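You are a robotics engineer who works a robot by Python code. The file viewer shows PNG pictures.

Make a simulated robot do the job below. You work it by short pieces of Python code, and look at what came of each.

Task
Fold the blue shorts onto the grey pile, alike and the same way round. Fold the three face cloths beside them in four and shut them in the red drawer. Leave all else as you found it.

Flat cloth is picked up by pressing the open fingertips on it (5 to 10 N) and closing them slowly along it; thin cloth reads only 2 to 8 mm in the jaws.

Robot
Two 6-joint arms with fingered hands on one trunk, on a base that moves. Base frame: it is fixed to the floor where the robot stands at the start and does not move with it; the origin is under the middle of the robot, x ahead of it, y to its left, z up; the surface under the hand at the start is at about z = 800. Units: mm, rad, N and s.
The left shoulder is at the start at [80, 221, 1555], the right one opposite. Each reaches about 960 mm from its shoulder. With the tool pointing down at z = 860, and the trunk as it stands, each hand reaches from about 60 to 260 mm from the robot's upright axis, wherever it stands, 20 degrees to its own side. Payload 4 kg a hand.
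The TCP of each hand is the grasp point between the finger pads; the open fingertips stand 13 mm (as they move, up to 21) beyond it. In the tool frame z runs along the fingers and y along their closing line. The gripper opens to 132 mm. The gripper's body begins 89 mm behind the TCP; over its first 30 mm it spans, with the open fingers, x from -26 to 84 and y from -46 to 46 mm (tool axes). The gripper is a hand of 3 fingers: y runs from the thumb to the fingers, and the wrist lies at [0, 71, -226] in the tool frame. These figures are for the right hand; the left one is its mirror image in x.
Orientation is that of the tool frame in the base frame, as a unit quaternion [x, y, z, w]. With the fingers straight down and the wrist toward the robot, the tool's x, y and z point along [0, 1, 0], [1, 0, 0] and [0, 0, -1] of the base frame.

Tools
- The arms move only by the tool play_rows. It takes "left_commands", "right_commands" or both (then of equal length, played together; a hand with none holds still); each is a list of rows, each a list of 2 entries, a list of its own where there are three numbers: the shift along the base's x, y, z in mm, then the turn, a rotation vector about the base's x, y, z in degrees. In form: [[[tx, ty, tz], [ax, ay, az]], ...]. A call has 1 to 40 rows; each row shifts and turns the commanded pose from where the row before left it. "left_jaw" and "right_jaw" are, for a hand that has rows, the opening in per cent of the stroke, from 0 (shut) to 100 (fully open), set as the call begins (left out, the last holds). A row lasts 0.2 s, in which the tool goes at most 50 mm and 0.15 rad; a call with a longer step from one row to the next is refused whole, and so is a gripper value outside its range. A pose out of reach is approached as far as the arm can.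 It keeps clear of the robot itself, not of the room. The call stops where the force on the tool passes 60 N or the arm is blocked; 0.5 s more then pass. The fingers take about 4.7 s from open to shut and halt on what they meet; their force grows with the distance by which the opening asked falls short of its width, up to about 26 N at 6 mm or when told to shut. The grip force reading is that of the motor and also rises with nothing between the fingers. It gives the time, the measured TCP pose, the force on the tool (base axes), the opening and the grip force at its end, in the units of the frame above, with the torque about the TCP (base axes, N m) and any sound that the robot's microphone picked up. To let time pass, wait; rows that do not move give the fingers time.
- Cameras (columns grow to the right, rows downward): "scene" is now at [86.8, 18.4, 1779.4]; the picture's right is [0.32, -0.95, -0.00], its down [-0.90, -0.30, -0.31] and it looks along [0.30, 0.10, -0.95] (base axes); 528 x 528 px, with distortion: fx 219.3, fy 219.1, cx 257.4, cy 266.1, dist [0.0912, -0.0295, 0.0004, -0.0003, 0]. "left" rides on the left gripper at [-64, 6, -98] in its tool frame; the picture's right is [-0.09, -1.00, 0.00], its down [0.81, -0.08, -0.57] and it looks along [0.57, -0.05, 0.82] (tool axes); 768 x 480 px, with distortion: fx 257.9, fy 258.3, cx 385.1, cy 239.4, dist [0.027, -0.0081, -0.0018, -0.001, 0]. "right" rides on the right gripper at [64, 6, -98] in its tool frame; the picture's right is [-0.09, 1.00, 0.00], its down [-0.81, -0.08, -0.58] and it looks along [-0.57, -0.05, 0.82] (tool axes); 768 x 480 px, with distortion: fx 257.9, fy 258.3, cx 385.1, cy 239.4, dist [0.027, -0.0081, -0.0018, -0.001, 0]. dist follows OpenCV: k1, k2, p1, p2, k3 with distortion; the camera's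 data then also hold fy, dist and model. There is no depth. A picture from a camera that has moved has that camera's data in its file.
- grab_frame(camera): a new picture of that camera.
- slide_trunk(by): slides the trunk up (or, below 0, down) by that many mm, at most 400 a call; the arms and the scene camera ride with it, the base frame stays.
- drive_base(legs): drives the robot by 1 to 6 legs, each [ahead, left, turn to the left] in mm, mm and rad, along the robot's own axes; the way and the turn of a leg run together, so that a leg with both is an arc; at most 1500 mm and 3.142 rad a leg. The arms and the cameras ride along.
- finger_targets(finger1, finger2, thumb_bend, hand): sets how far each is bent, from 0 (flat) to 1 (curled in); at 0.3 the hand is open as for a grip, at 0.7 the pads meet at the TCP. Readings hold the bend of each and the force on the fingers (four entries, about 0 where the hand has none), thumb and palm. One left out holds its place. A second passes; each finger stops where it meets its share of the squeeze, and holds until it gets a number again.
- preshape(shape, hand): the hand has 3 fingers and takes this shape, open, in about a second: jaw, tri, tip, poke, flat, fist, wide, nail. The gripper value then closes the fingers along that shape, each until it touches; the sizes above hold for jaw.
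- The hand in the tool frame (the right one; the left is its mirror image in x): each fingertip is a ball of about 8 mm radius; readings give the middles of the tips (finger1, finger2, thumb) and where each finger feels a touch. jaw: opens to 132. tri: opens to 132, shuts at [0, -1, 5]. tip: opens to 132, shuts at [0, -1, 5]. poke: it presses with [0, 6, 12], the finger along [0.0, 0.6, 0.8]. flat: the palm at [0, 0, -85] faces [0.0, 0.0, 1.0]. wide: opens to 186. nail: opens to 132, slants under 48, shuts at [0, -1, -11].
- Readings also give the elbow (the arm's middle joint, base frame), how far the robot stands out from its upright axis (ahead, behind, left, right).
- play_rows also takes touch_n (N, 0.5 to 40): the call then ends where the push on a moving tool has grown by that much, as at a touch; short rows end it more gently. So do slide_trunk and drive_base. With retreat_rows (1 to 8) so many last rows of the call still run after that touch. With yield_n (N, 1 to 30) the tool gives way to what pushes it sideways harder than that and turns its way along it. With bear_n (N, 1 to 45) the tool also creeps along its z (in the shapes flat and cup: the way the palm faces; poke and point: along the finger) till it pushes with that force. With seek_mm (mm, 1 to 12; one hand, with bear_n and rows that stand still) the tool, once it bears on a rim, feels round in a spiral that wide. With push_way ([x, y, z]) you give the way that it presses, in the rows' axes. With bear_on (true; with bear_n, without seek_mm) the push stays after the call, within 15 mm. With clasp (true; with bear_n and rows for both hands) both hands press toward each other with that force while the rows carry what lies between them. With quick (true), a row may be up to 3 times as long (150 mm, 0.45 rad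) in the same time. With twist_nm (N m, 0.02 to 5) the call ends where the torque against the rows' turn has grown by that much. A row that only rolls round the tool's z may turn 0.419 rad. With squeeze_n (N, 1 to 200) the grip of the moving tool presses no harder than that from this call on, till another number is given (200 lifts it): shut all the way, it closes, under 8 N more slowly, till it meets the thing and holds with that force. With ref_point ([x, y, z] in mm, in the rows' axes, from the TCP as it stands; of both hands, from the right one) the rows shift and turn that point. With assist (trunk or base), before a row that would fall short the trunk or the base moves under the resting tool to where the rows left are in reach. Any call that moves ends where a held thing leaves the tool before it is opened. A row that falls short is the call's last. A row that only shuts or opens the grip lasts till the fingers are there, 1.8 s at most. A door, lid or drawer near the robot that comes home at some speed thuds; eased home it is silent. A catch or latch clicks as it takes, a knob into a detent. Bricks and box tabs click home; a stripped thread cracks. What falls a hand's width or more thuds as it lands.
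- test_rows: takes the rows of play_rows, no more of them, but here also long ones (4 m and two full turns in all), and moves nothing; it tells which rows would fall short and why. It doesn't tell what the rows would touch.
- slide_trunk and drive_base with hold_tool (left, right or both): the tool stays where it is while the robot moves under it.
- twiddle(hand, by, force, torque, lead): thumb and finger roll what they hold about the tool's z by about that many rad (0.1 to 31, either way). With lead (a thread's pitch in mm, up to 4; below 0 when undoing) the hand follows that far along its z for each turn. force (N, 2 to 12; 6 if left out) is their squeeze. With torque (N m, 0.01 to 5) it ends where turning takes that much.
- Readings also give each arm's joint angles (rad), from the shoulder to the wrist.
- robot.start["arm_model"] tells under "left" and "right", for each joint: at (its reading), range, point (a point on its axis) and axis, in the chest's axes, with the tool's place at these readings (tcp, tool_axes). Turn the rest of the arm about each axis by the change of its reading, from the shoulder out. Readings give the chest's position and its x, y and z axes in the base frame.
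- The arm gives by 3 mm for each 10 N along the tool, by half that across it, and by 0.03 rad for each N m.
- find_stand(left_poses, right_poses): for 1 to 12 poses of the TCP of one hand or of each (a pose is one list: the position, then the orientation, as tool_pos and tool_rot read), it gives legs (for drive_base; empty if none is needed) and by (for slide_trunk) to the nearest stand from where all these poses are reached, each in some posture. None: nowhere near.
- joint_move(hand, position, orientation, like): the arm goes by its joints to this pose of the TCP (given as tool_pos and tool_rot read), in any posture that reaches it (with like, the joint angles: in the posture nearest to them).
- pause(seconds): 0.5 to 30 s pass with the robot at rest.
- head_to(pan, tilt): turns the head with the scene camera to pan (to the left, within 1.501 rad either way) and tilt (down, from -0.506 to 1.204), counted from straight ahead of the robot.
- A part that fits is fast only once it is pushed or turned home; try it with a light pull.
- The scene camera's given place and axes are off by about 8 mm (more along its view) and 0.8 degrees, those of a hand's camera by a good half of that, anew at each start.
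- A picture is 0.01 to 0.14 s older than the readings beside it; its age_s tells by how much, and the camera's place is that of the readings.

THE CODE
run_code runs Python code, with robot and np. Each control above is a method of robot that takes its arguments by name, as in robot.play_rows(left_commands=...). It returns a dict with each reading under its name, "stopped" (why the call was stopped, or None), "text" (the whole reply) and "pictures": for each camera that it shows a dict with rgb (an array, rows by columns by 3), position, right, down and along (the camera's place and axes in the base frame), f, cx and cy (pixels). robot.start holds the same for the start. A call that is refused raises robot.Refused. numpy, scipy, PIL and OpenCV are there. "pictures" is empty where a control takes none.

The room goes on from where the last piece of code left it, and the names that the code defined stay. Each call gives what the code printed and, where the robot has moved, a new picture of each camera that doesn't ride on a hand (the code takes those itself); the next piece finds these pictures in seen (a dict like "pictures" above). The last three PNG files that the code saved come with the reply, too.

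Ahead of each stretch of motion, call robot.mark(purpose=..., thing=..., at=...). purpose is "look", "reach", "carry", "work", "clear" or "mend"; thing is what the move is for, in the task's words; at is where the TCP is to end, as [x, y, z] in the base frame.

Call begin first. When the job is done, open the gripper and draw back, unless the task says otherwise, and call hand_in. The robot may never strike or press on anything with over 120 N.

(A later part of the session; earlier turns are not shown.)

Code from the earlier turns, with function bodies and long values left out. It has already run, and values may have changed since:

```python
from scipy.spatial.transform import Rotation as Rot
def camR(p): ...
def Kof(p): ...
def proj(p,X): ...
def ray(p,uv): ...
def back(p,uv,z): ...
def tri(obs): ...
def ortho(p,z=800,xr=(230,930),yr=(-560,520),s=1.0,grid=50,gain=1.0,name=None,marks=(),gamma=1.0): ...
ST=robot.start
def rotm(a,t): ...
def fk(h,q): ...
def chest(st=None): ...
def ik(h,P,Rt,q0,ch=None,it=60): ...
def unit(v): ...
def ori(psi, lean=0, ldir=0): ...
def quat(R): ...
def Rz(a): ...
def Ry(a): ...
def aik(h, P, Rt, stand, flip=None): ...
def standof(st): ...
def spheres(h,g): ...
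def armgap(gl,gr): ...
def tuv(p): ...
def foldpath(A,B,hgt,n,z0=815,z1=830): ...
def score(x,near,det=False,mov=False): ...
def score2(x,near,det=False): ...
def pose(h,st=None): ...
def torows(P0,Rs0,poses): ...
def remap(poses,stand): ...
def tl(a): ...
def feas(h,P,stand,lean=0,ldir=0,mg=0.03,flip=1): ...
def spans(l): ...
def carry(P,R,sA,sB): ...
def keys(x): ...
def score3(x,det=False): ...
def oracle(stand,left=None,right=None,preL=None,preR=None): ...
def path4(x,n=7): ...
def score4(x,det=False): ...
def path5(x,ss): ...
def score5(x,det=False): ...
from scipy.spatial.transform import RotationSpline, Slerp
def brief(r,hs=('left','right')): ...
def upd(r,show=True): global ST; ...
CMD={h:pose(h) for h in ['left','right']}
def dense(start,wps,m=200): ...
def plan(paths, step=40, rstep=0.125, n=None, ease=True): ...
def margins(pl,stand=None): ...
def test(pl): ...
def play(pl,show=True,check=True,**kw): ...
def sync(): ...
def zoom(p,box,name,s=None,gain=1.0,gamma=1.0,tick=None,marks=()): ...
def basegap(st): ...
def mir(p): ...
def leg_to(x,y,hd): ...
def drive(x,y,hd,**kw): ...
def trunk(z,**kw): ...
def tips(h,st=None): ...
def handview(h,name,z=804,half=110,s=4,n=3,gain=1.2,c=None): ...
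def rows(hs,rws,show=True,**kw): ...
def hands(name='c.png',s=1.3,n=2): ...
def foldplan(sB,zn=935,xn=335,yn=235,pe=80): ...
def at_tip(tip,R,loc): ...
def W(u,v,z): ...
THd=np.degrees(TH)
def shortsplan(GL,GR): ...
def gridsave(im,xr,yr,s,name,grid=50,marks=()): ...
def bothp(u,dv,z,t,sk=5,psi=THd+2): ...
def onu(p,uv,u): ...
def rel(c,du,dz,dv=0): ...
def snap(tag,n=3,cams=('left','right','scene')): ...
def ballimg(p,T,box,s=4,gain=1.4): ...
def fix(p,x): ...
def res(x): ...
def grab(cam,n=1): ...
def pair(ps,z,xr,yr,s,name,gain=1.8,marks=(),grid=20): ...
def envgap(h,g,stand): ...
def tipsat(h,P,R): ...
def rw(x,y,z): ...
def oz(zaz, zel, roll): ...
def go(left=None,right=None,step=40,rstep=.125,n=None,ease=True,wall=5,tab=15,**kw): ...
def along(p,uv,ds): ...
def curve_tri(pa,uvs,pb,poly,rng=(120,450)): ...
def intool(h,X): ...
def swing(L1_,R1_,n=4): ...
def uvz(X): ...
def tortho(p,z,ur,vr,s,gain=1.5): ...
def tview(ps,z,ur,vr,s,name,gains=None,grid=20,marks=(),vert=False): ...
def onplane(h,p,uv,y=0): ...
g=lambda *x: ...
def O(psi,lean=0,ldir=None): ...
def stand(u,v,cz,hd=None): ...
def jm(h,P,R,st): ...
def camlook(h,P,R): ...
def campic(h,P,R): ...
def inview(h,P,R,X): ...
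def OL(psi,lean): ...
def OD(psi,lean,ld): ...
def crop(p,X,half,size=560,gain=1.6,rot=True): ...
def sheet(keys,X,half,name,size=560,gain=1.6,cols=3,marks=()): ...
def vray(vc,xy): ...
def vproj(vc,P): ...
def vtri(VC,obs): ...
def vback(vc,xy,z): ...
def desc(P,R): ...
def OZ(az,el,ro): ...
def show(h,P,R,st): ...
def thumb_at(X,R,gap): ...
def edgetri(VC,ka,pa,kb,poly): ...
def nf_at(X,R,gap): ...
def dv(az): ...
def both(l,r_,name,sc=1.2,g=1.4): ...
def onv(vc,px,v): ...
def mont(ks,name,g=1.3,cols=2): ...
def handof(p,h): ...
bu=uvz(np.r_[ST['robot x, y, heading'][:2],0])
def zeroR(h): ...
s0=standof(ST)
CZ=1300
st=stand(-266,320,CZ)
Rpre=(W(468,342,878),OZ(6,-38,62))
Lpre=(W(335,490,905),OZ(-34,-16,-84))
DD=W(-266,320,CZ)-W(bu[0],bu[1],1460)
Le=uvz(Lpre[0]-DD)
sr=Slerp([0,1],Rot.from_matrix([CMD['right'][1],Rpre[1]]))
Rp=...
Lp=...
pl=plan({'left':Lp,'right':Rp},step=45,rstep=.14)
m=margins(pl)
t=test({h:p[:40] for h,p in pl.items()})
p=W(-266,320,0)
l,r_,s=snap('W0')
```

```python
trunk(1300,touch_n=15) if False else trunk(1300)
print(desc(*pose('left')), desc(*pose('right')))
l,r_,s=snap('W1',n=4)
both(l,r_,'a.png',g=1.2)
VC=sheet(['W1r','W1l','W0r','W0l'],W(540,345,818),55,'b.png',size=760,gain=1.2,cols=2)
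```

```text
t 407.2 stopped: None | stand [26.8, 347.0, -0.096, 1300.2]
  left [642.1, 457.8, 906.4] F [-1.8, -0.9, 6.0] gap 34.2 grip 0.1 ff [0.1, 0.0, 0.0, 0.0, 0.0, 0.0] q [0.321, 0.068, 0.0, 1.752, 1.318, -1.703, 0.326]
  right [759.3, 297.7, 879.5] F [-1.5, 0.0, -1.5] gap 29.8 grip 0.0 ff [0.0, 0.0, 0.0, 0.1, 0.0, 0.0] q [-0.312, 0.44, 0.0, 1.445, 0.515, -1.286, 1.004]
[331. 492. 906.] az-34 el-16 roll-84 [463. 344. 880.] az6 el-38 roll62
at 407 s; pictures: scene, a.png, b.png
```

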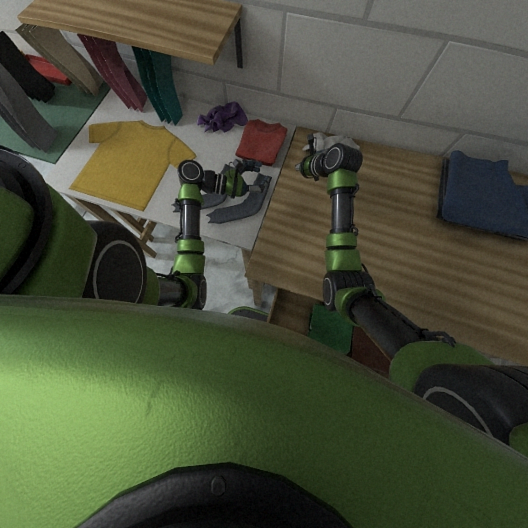

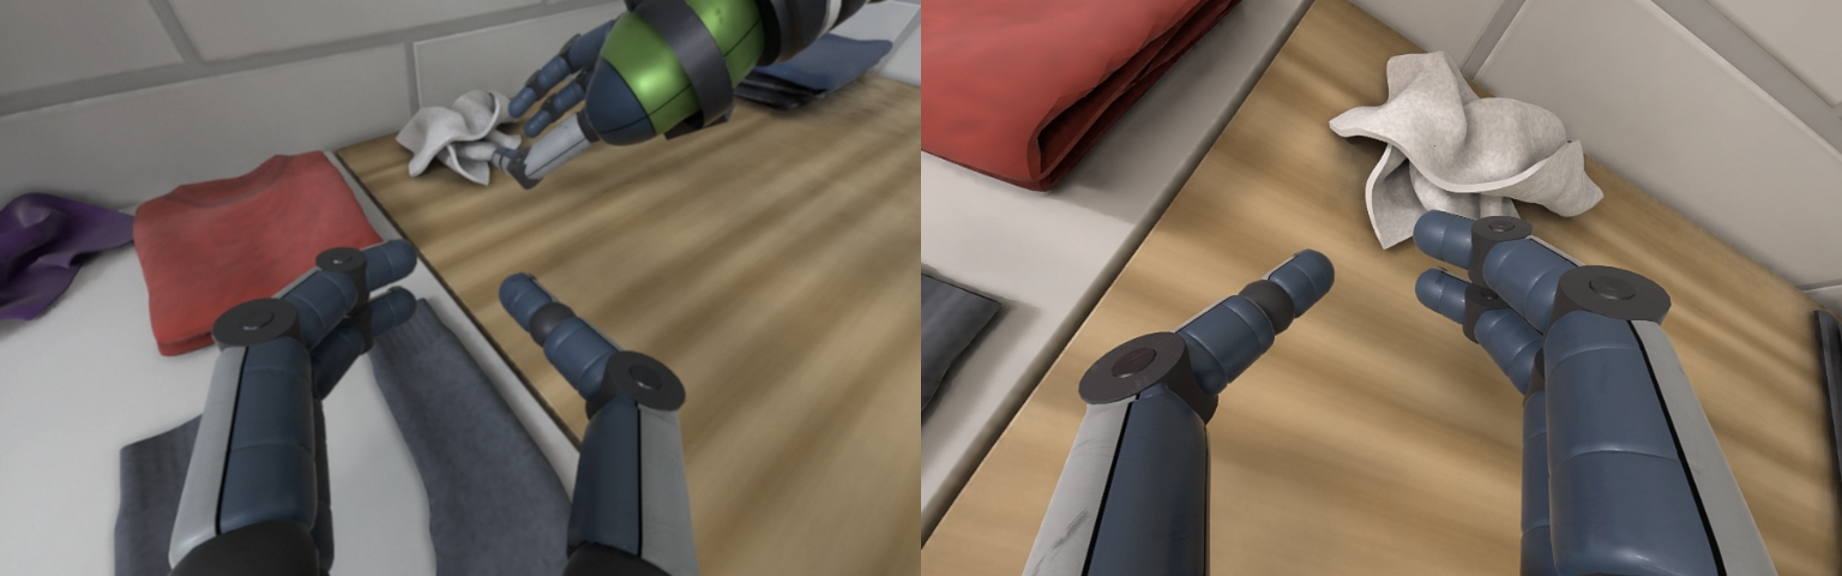

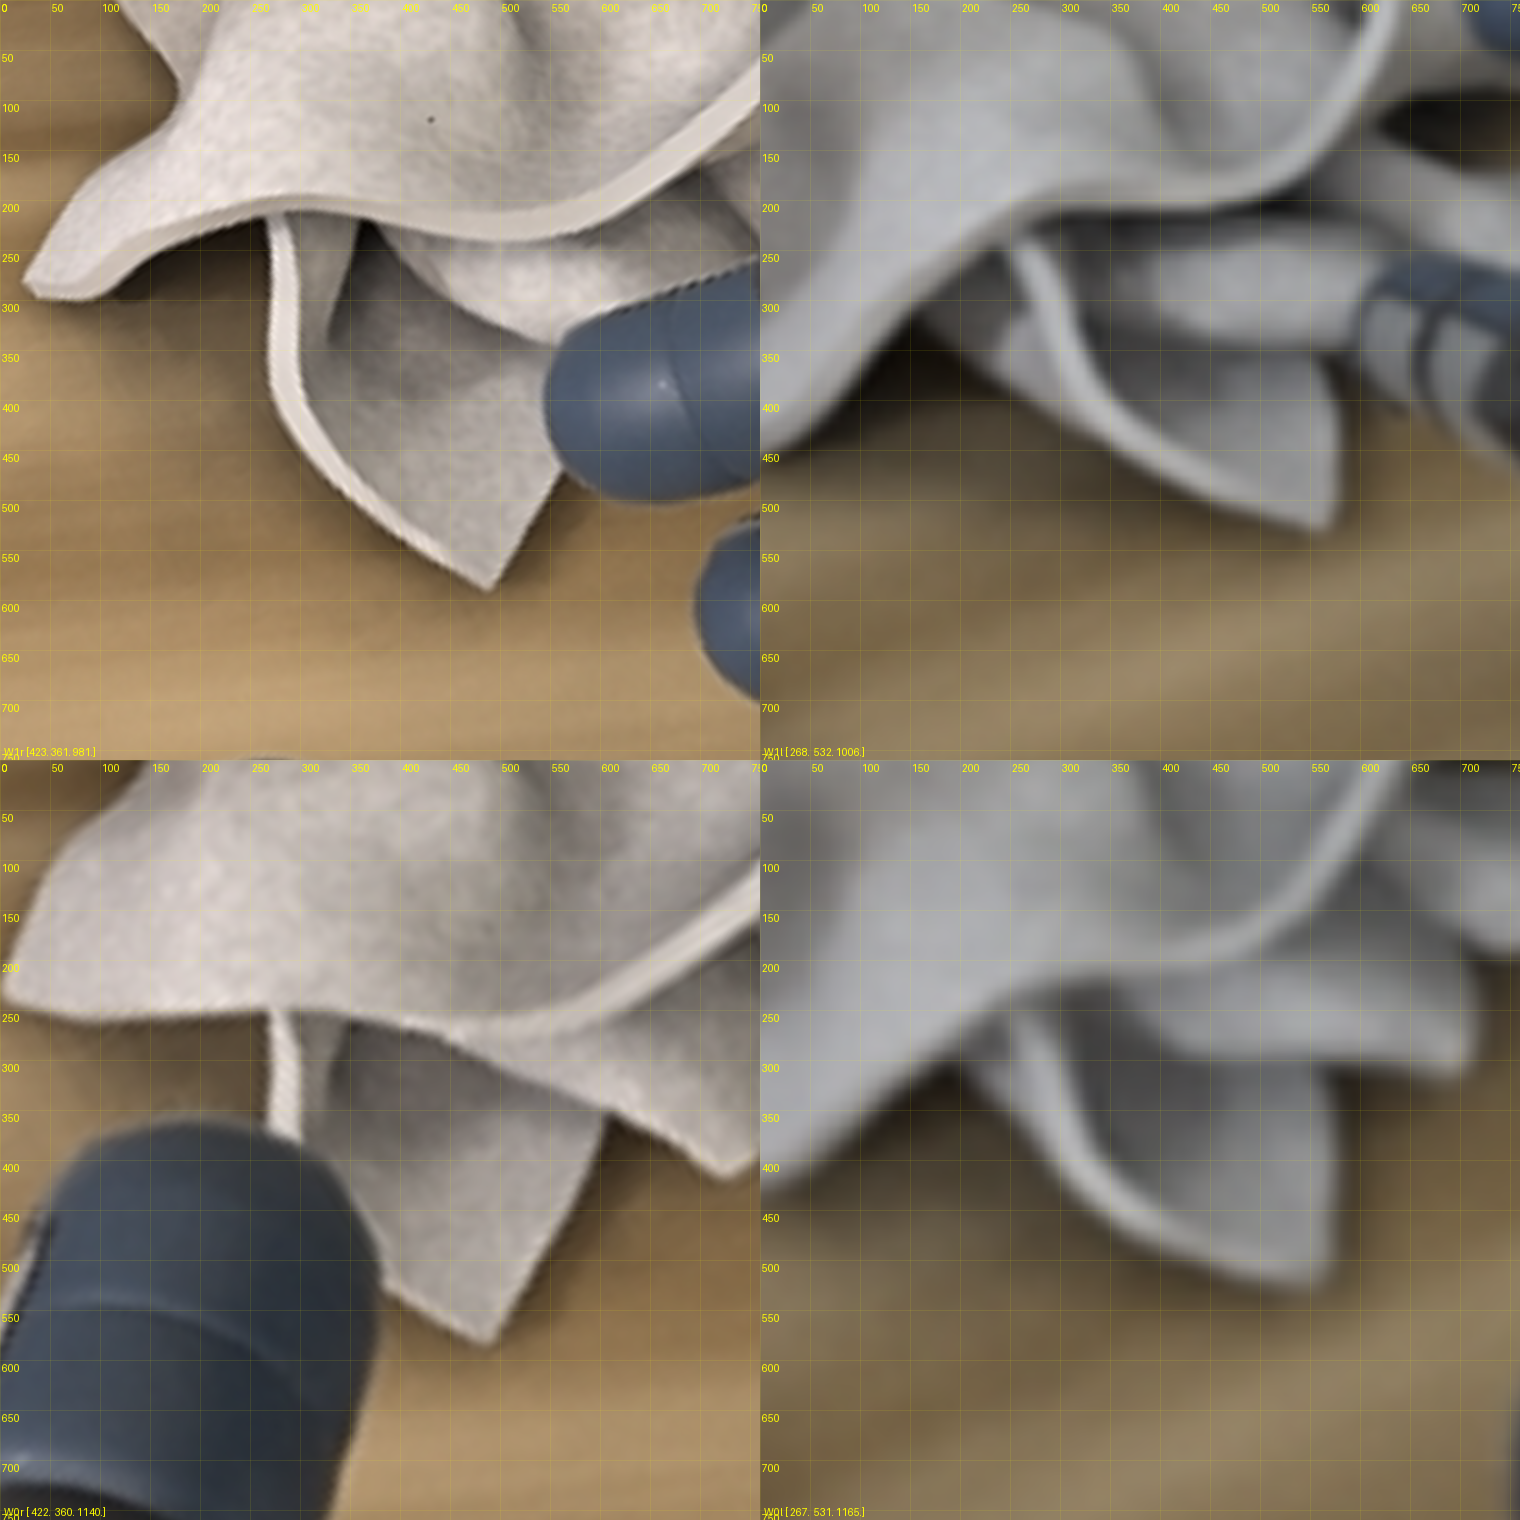

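```python
Bc=vtri(VC,{'W1r':(488,585),'W1l':(565,525),'W0r':(487,580),'W0l':(558,520)})
e1=edgetri(VC,'W1r',[(440,558),(400,530),(350,488),(310,445),(290,405),(283,350),(283,300),(278,230)],'W1l',[(565,522),(500,503),(440,475),(380,435),(335,392),(310,340),(288,290),(258,240)])
e2=edgetri(VC,'W0r',[(520,530),(560,450),(600,360)],'W0l',[(560,520),(572,460),(574,400),(568,340),(555,305)])
eT=edgetri(VC,'W1r',[(100,285),(150,245),(220,215),(290,203),(380,212),(480,225),(580,212)],'W1l',[(0,440),(50,400),(100,345),(170,280),(250,222),(320,200),(420,195),(500,185),(550,150),(600,70)])
print(np.round([uvz(t) for t in tips('right')])); print(ST['right_fingertips'])
for k,xy in [('W1r',(488,585)),('W0r',(487,580)),('W0r',(600,360)),('W1r',(560,470))]: print(uvz(vback(VC[k],xy,803)))
```

```text
[512. 333. 804.] [array([3., 0.]), array([-3., -5.]), array([ 0., -1.]), array([0., 6.])]
(440, 558) 0.01 [516. 340. 807.]
(400, 530) 0.12 [519. 345. 810.]
(350, 488) 0.14 [524. 351. 816.]
(310, 445) 0.12 [528. 356. 821.]
(290, 405) 0.06 [532. 358. 825.]
(283, 350) 0.08 [538. 359. 830.]
(283, 300) 0.08 [543. 358. 834.]
(278, 230) 0.04 [552. 357. 839.]
(520, 530) 0.03 [516. 328. 814.]
(560, 450) 0.07 [526. 321. 817.]
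(600, 360) 0.01 [541. 312. 812.]
(100, 285) 0.0 [557. 384. 826.]
(150, 245) 0.01 [586. 379. 801.]
(220, 215) 0.03 [565. 365. 829.]
(290, 203) 0.11 [555. 355. 840.]
(380, 212) 0.04 [550. 344. 843.]
(480, 225) 0.15 [547. 330. 841.]
(580, 212) 0.06 [552. 315. 836.]
[[481. 331. 893.]
 [470. 320. 876.]
 [458. 364. 868.]]
[[11.7, 22.4, 4.2], [-12.2, 21.2, 5.4], [-0.1, -23.2, 4.0]]
[513. 333. 803.]
[512. 333. 803.]
[544. 311. 803.]
[530. 319. 803.]
at 407 s; pictures: none, as the robot has not moved
```

```python
Rg=OZ(-10,-30,60)
Pg,_=thumb_at(W(533.5,363,809.8),Rg,21)
stn=standof(ST); show('right',Pg,Rg,stn)
P1=Pg-24*Rg[:,2]
robot.mark(purpose='reach',thing='white face cloth',at=Pg.tolist())
r=go(right=[(P1-14*Rg[:,2]+np.array([0,0,4]),Slerp([0,1],Rot.from_matrix([CMD['right'][1],Rg]))(.8).as_matrix()),(P1,Rg)],step=20,tab=5,right_jaw=16)
l,r_,s=snap('W2',n=4)
print(np.round([uvz(t) for t in tips('right')],1))
both(l,r_,'a.png',g=1.2)
VC=sheet(['W2r','W2l'],W(530,345,818),50,'b.png',size=800,gain=1.2,cols=2,marks=[Bc]+e1)
```

```text
right [532. 346. 820.] az-10 el-30 roll60 jm 0.49 [-0.38  0.59  0.    0.95  0.31 -0.74  1.13] [ 35. 140. 133.]
{'right': {'jm': 0.7, 'tab': 46, 'wall': 159, 'dq': 0.11}, 'gap': 62, 'n': 6}
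t 408.9 stopped: None | stand [26.7, 347.1, -0.096, 1300.2]
  left [642.0, 457.9, 905.4] F [-1.7, -0.5, 5.5] gap 34.2 grip 0.1 ff [0.0, 0.0, 0.1, 0.0, 0.0, 0.0] q [0.321, 0.068, 0.0, 1.751, 1.318, -1.703, 0.325]
  right [807.9, 299.6, 831.0] F [-1.7, -0.1, -1.0] gap 21.6 grip 0.1 ff [0.0, 0.0, 0.0, 0.1, 0.0, 0.0] q [-0.401, 0.517, 0.0, 1.115, 0.271, -0.82, 1.187]
  > right joints allow a turn about the tool's z of: [0.873, -2.269]
[[525. 338. 846.]
 [512. 327. 827.]
 [514. 367. 821.]]
at 409 s; pictures: scene, a.png, b.png
```

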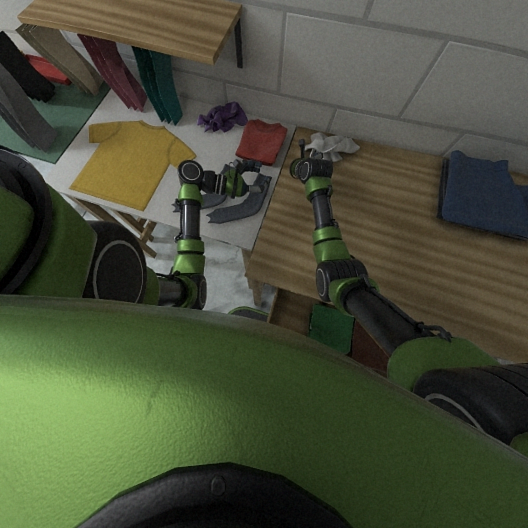

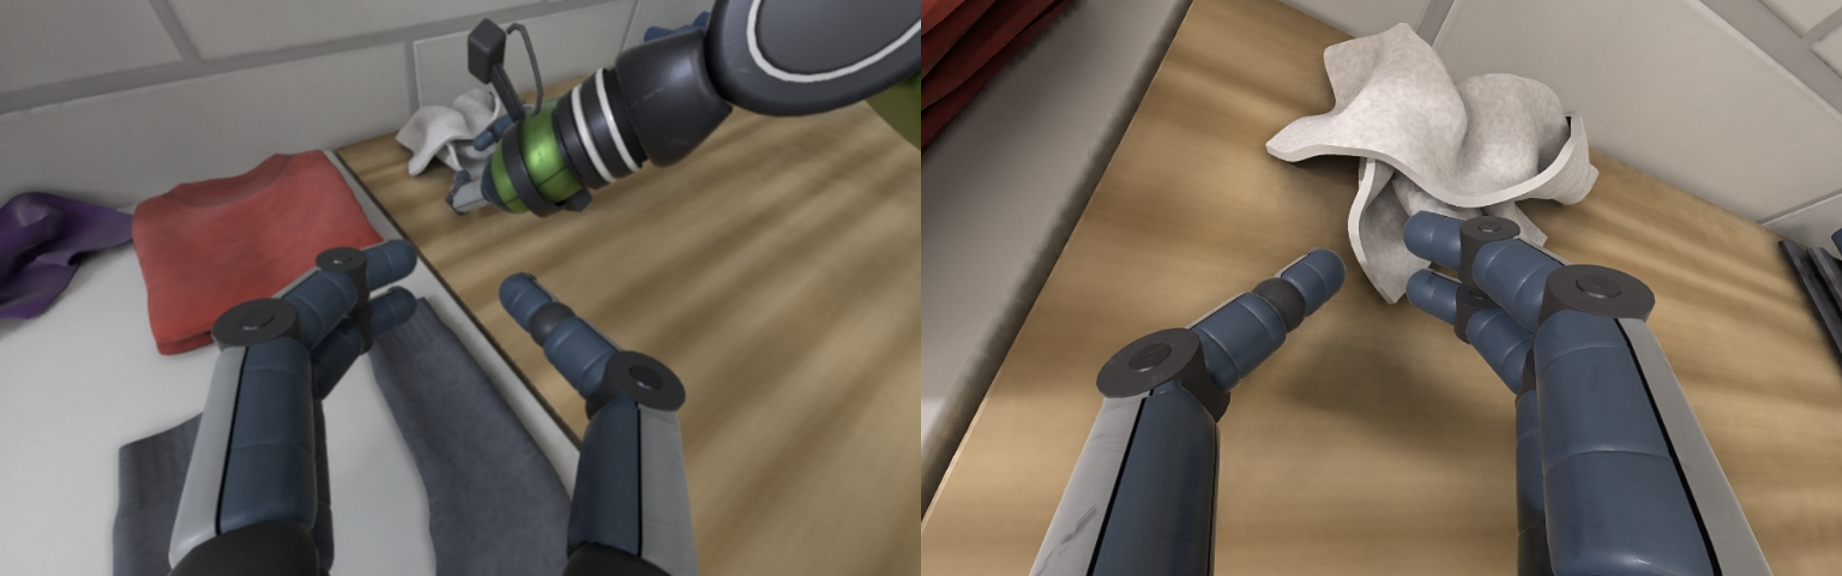

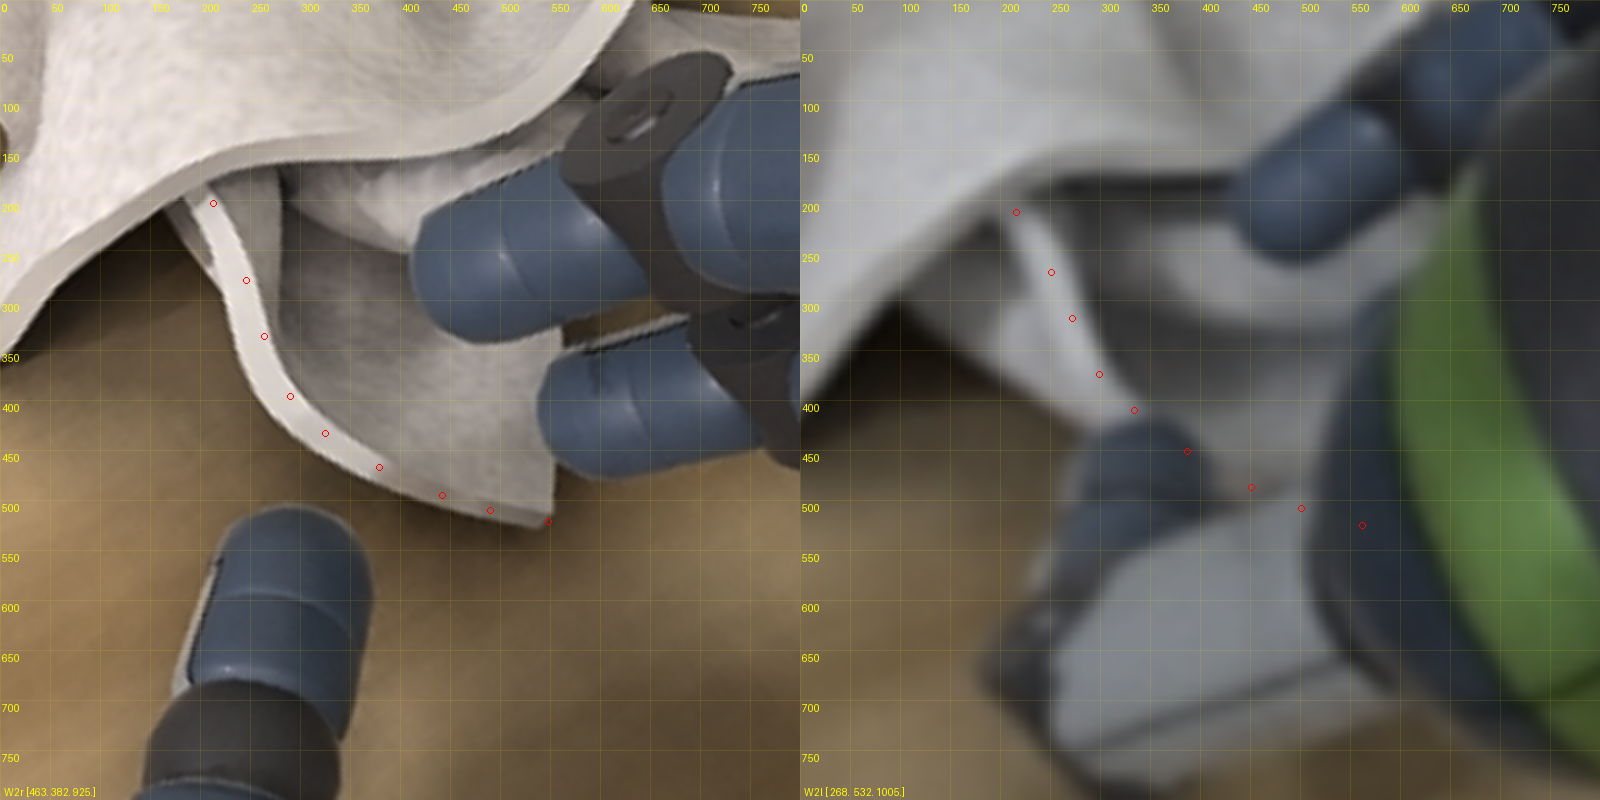

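```python
Pg,_=thumb_at(W(534,363,810.5),Rg,21.6)
r=go(right=[(Pg,Rg)],step=8,tab=5,touch_n=5)
l,r_,s=snap('W3',n=4)
print(np.round([uvz(t) for t in tips('right')],1))
VC=sheet(['W3r','W3l'],W(530,345,818),50,'b.png',size=800,gain=1.2,cols=2,marks=[Bc]+e1)
```

```text
{'right': {'jm': 0.49, 'tab': 35, 'wall': 138, 'dq': 0.03}, 'gap': 66, 'n': 6}
t 410.5 stopped: None | stand [26.8, 347.2, -0.096, 1300.2]
  left [642.0, 458.0, 905.4] F [-2.2, -0.8, 5.2] gap 34.2 grip 0.0 ff [0.0, 0.1, 0.0, 0.0, 0.0, 0.0] q [0.321, 0.068, 0.0, 1.751, 1.318, -1.703, 0.325]
  right [828.4, 293.5, 820.3] F [-0.2, -0.1, 0.1] gap 21.6 grip 0.1 ff [0.0, 0.0, 0.0, 0.0, 0.3, 0.0] q [-0.38, 0.583, 0.0, 0.972, 0.312, -0.752, 1.127]
  > right joints allow a turn about the tool's z of: [0.873, -1.571]
[[546. 334. 835.]
 [533. 323. 817.]
 [535. 362. 810.]]
at 411 s; pictures: scene, b.png
```

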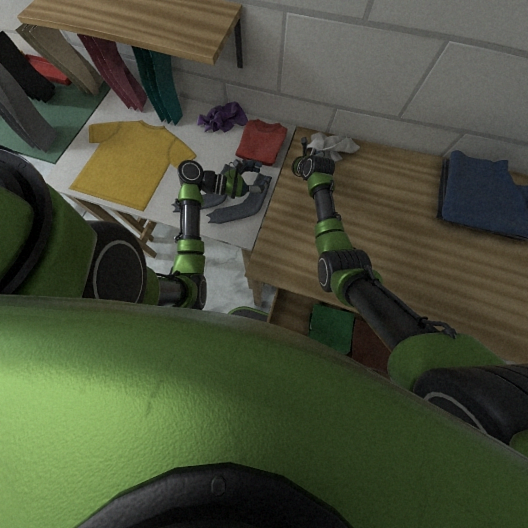

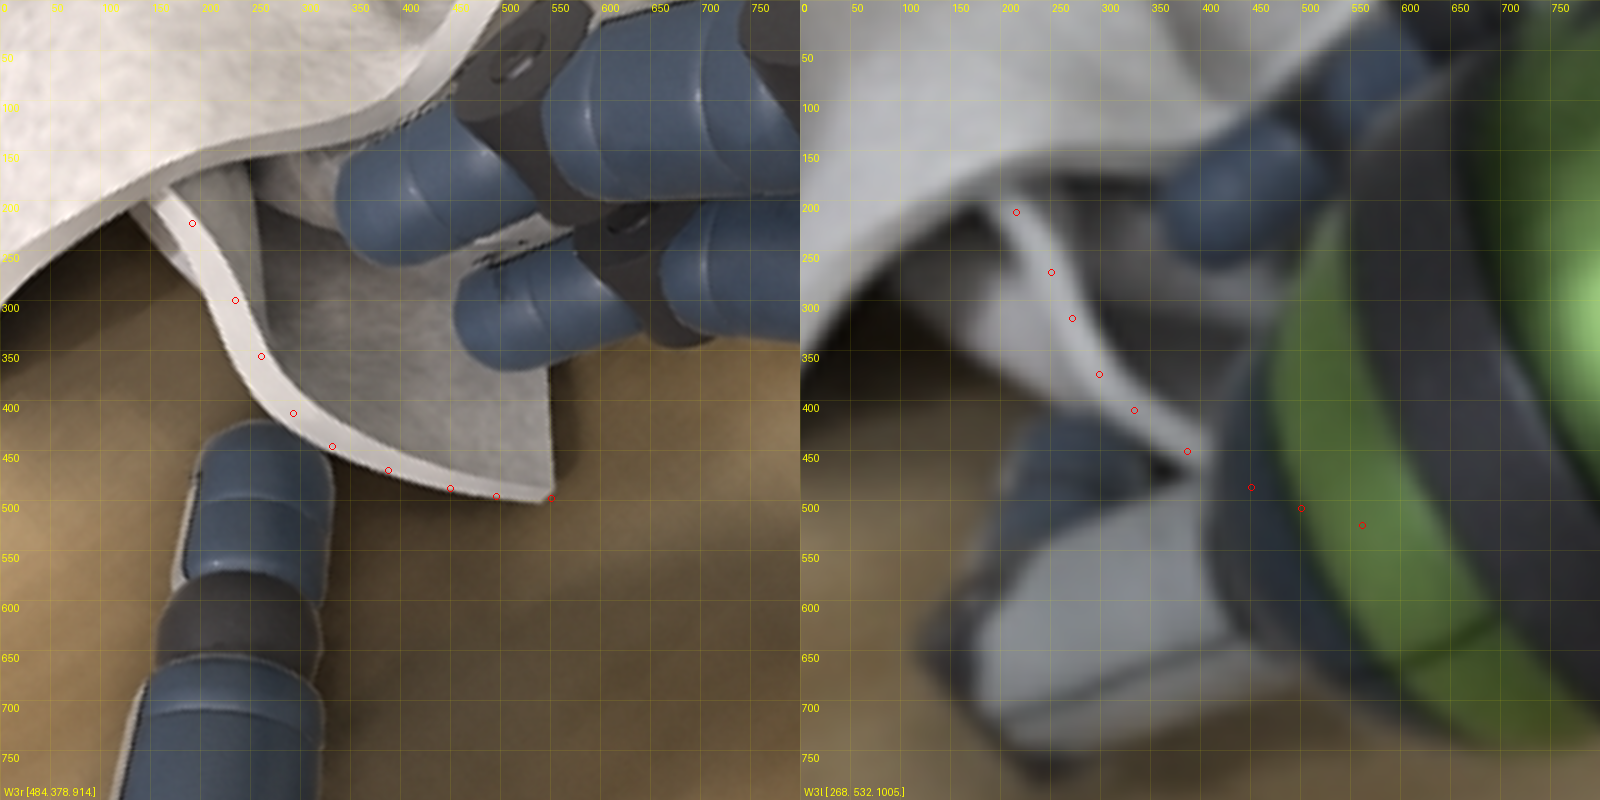

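```python
r=rows(['right'],[[[0,0,0],[0,0,0]]]*5,right_jaw=0,squeeze_n=18)
l,r_,s=snap('W4',n=3)
print(np.round([uvz(t) for t in tips('right')],1))
VC=sheet(['W4r','W4l'],W(530,345,818),50,'b.png',size=800,gain=1.2,cols=2,marks=[Bc]+e1)
```

```text
t 413.1 stopped: None | stand [26.5, 347.1, -0.096, 1300.2]
  left [641.9, 457.9, 905.4] F [-2.1, -0.8, 5.3] gap 34.2 grip 0.1 ff [0.0, 0.1, 0.0, 0.1, 0.0, 0.0] q [0.321, 0.068, 0.0, 1.751, 1.318, -1.703, 0.325]
  right [828.6, 293.7, 820.3] F [0.3, -0.5, 2.3] gap 0.0 grip 18.2 ff [0.0, 0.0, 0.0, 0.1, 0.0, 0.0] q [-0.38, 0.585, 0.0, 0.969, 0.312, -0.75, 1.127]
  > right joints allow a turn about the tool's z of: [0.873, -1.571]
[[544. 345. 829.]
 [532. 335. 811.]
 [537. 351. 815.]]
at 413 s; pictures: scene, b.png
```

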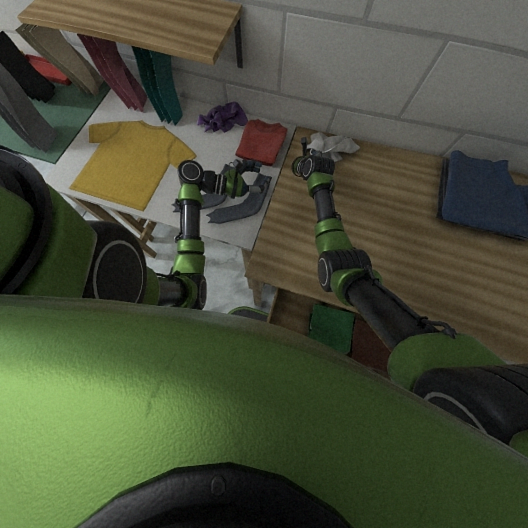

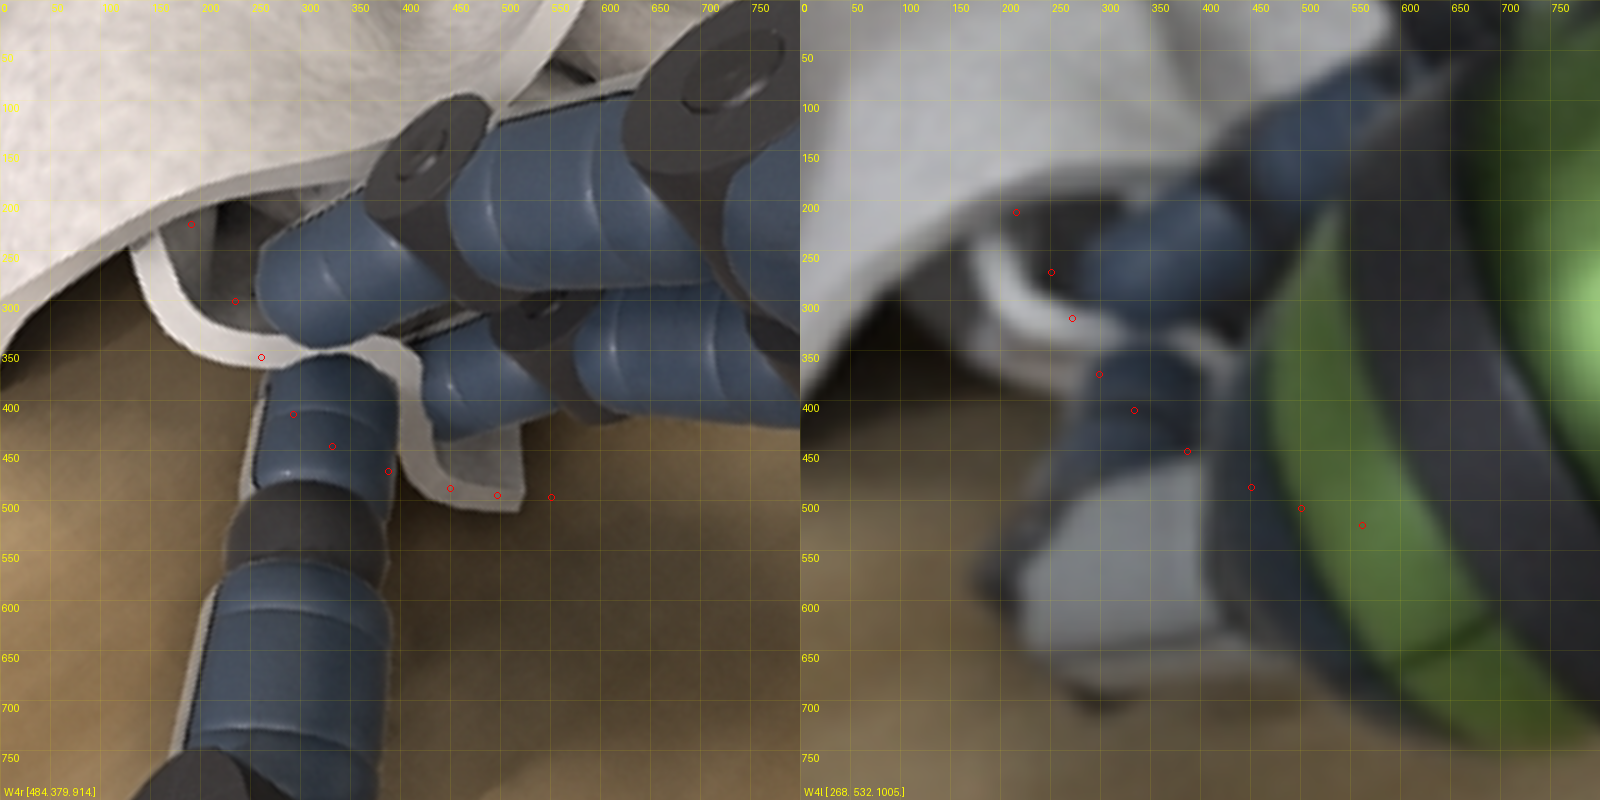

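```python
Rh=(W(272,258,945),OZ(58,-16,0))
show('right',*Rh,standof(ST))
path=[(W(505,343,848),OZ(-6,-29,52)),(W(440,322,895),OZ(8,-25,33)),(W(350,288,930),OZ(33,-20,12)),Rh]
pl=plan({'right':path},step=32,rstep=.11);print(margins(pl));print(test(pl))
```

```text
right [272. 258. 945.] az58 el-16 roll0 jm 0.24 [ 0.03  0.03  0.    2.09  0.52 -1.77 -0.85] [108. 398. 101.]
{'right': {'jm': 0.24, 'tab': 42, 'wall': 145, 'dq': 0.13}, 'gap': 73, 'n': 20}
every row is in reach
at 413 s; pictures: scene
```

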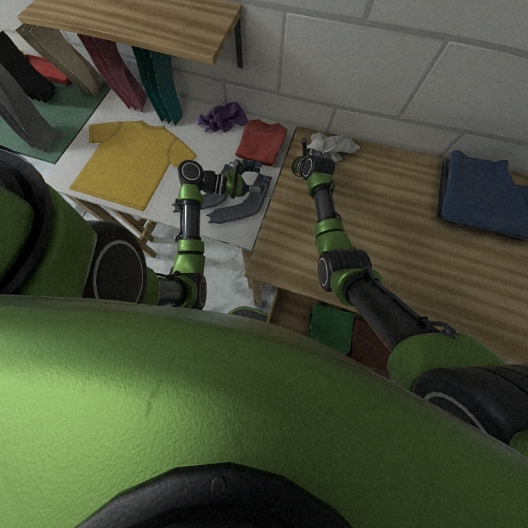

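```python
robot.mark(purpose='carry',thing='white face cloth',at=(Rh[0]+np.array([0,0,270])).tolist())
r=play(pl)
l,r_,s=snap('W5',n=3)
both(l,r_,'a.png',g=1.2)
```

```text
t 417.7 stopped: None | stand [25.8, 346.5, -0.096, 1300.2]
  left [642.0, 457.4, 905.4] F [-2.1, -0.7, 5.4] gap 34.2 grip 0.2 ff [0.1, 0.0, 0.1, 0.1, 0.1, 0.0] q [0.321, 0.07, 0.0, 1.747, 1.318, -1.703, 0.325]
  right [560.1, 230.2, 944.9] F [2.2, 0.5, 1.3] gap 0.0 grip 18.4 ff [0.0, 0.0, 0.0, 0.1, 0.1, 0.0] q [0.03, 0.03, 0.0, 2.1, 0.518, -1.775, -0.836]
  > right joints allow a turn about the tool's z of: [4.014, -1.745]
at 418 s; pictures: scene, a.png
```

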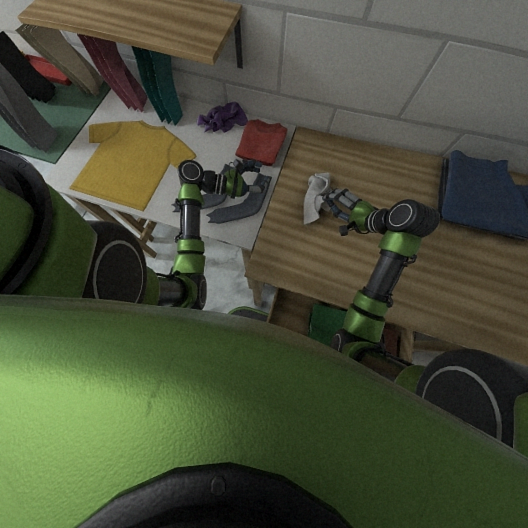

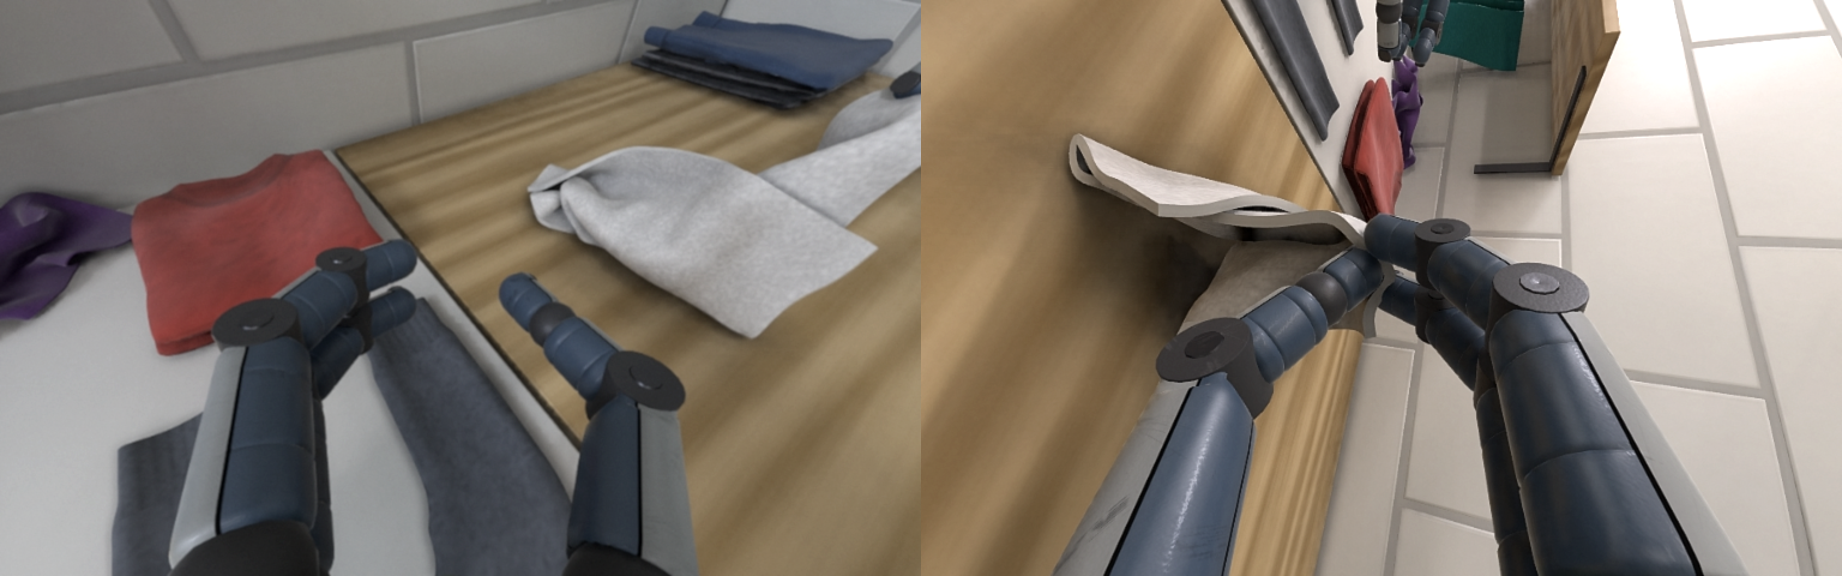

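```python
trunk(1570)
print(desc(*pose('left')), desc(*pose('right')))
l,r_,s=snap('W6',n=3)
both(l,r_,'a.png',g=1.2)
zoom(s,(230,110,430,310),'b.png',s=5,gain=1.5)
```

```text
t 422.1 stopped: None | stand [26.6, 346.5, -0.096, 1569.8]
  left [641.9, 457.1, 1173.9] F [-1.8, -0.8, 5.1] gap 34.2 grip 0.0 ff [0.1, 0.0, 0.0, 0.1, 0.1, 0.0] q [0.321, 0.068, 0.0, 1.747, 1.316, -1.702, 0.323]
  right [560.4, 229.7, 1214.4] F [1.7, 0.4, 0.8] gap 0.0 grip 17.7 ff [0.0, 0.0, 0.0, 0.0, 0.0, 0.1] q [0.031, 0.03, 0.0, 2.101, 0.518, -1.777, -0.836]
[ 331.  491. 1174.] az-34 el-16 roll-84 [ 272.  257. 1214.] az58 el-16 roll0
at 424 s; pictures: scene, a.png, b.png
```

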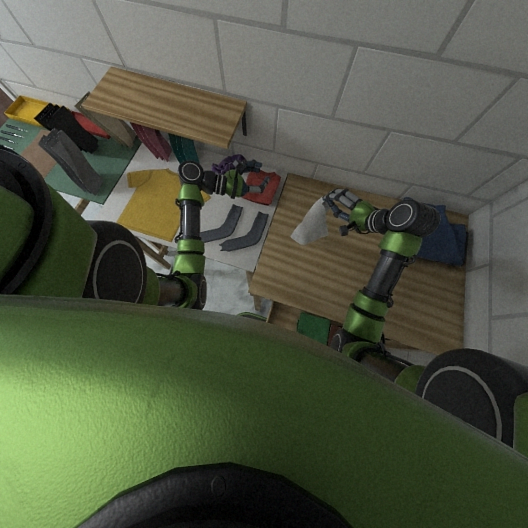

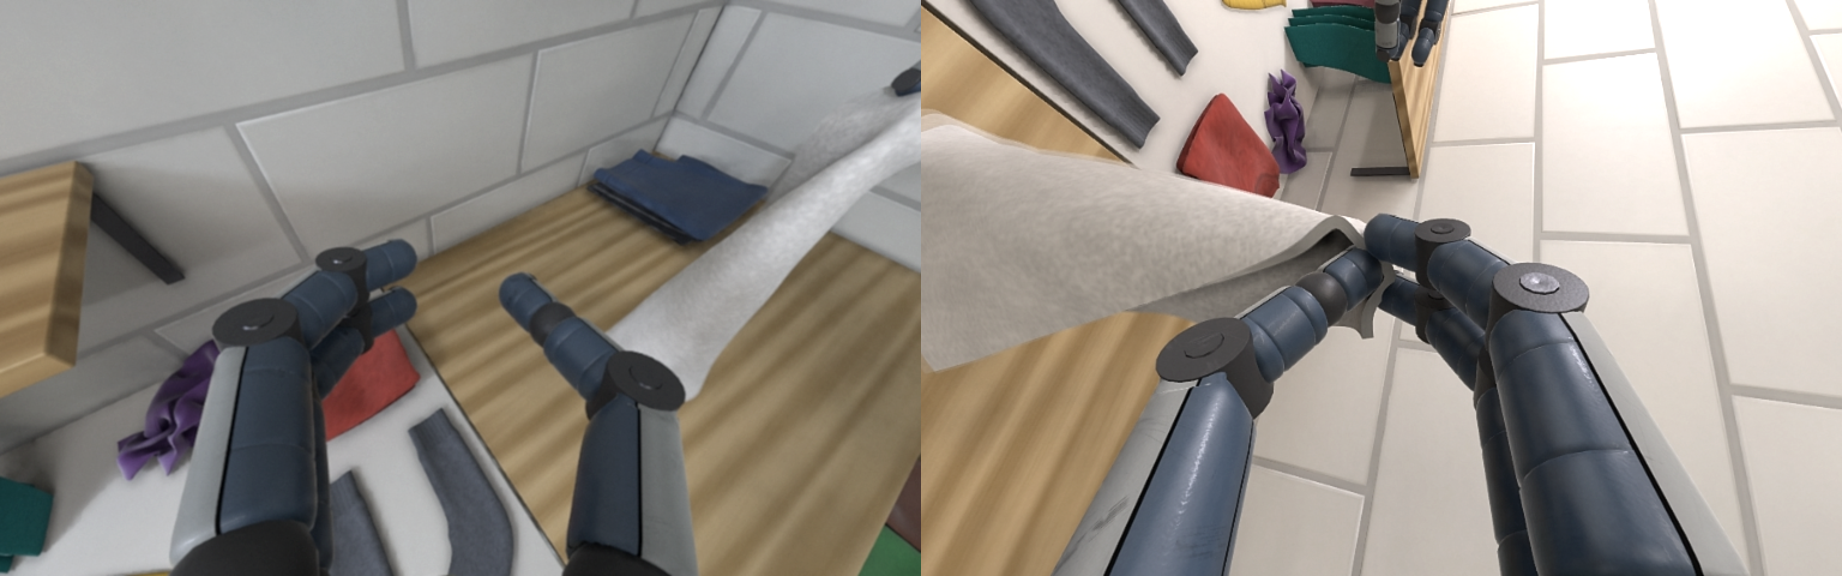

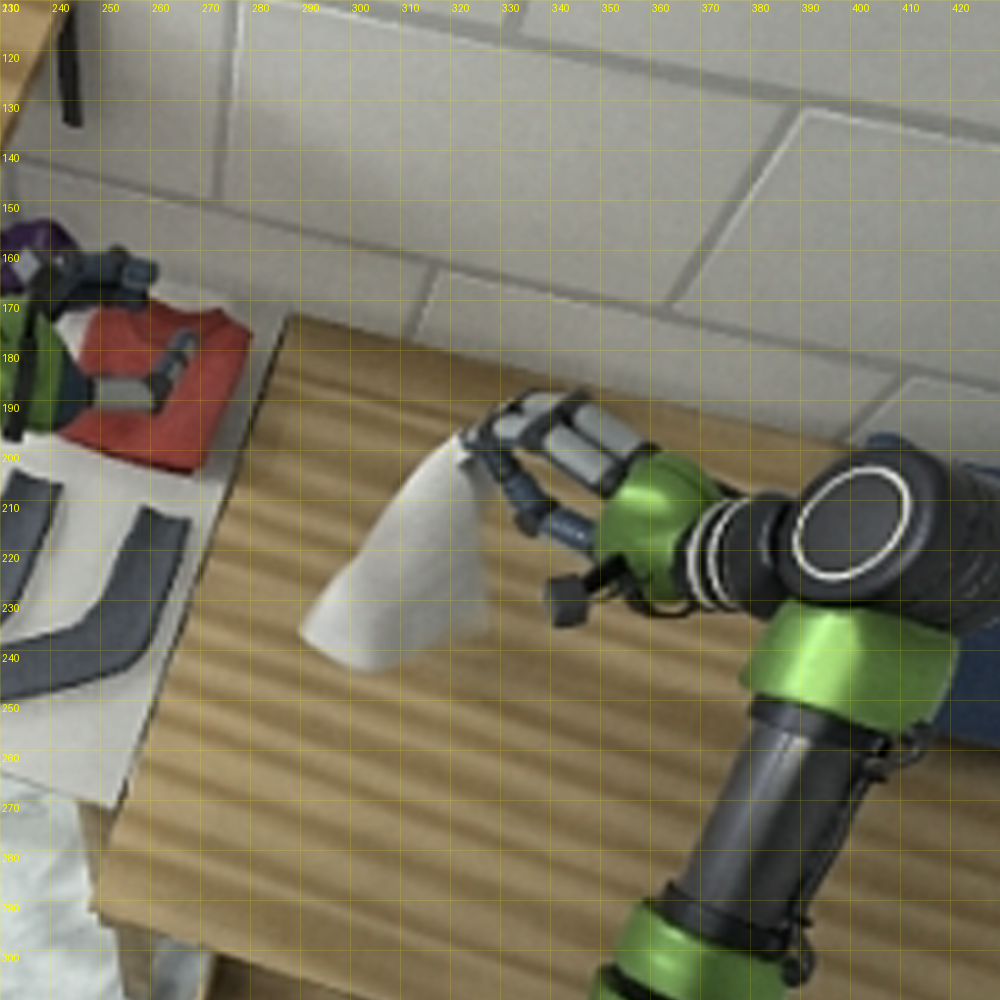

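```python
import time
l,r_,s=snap('W7',n=4)
Xh=pose('right')[0]
VC=sheet(['W7l','W7r','W7s'],Xh+np.array([0,0,-170]),230,'a.png',size=640,gain=1.25,cols=3)
zoom(r_,(0,60,450,360),'b.png',s=3.2,gain=1.2)
zoom(l,(470,20,768,380),'c.png',s=3,gain=1.3)
```

```text
at 429 s; pictures: a.png, b.png, c.png
```

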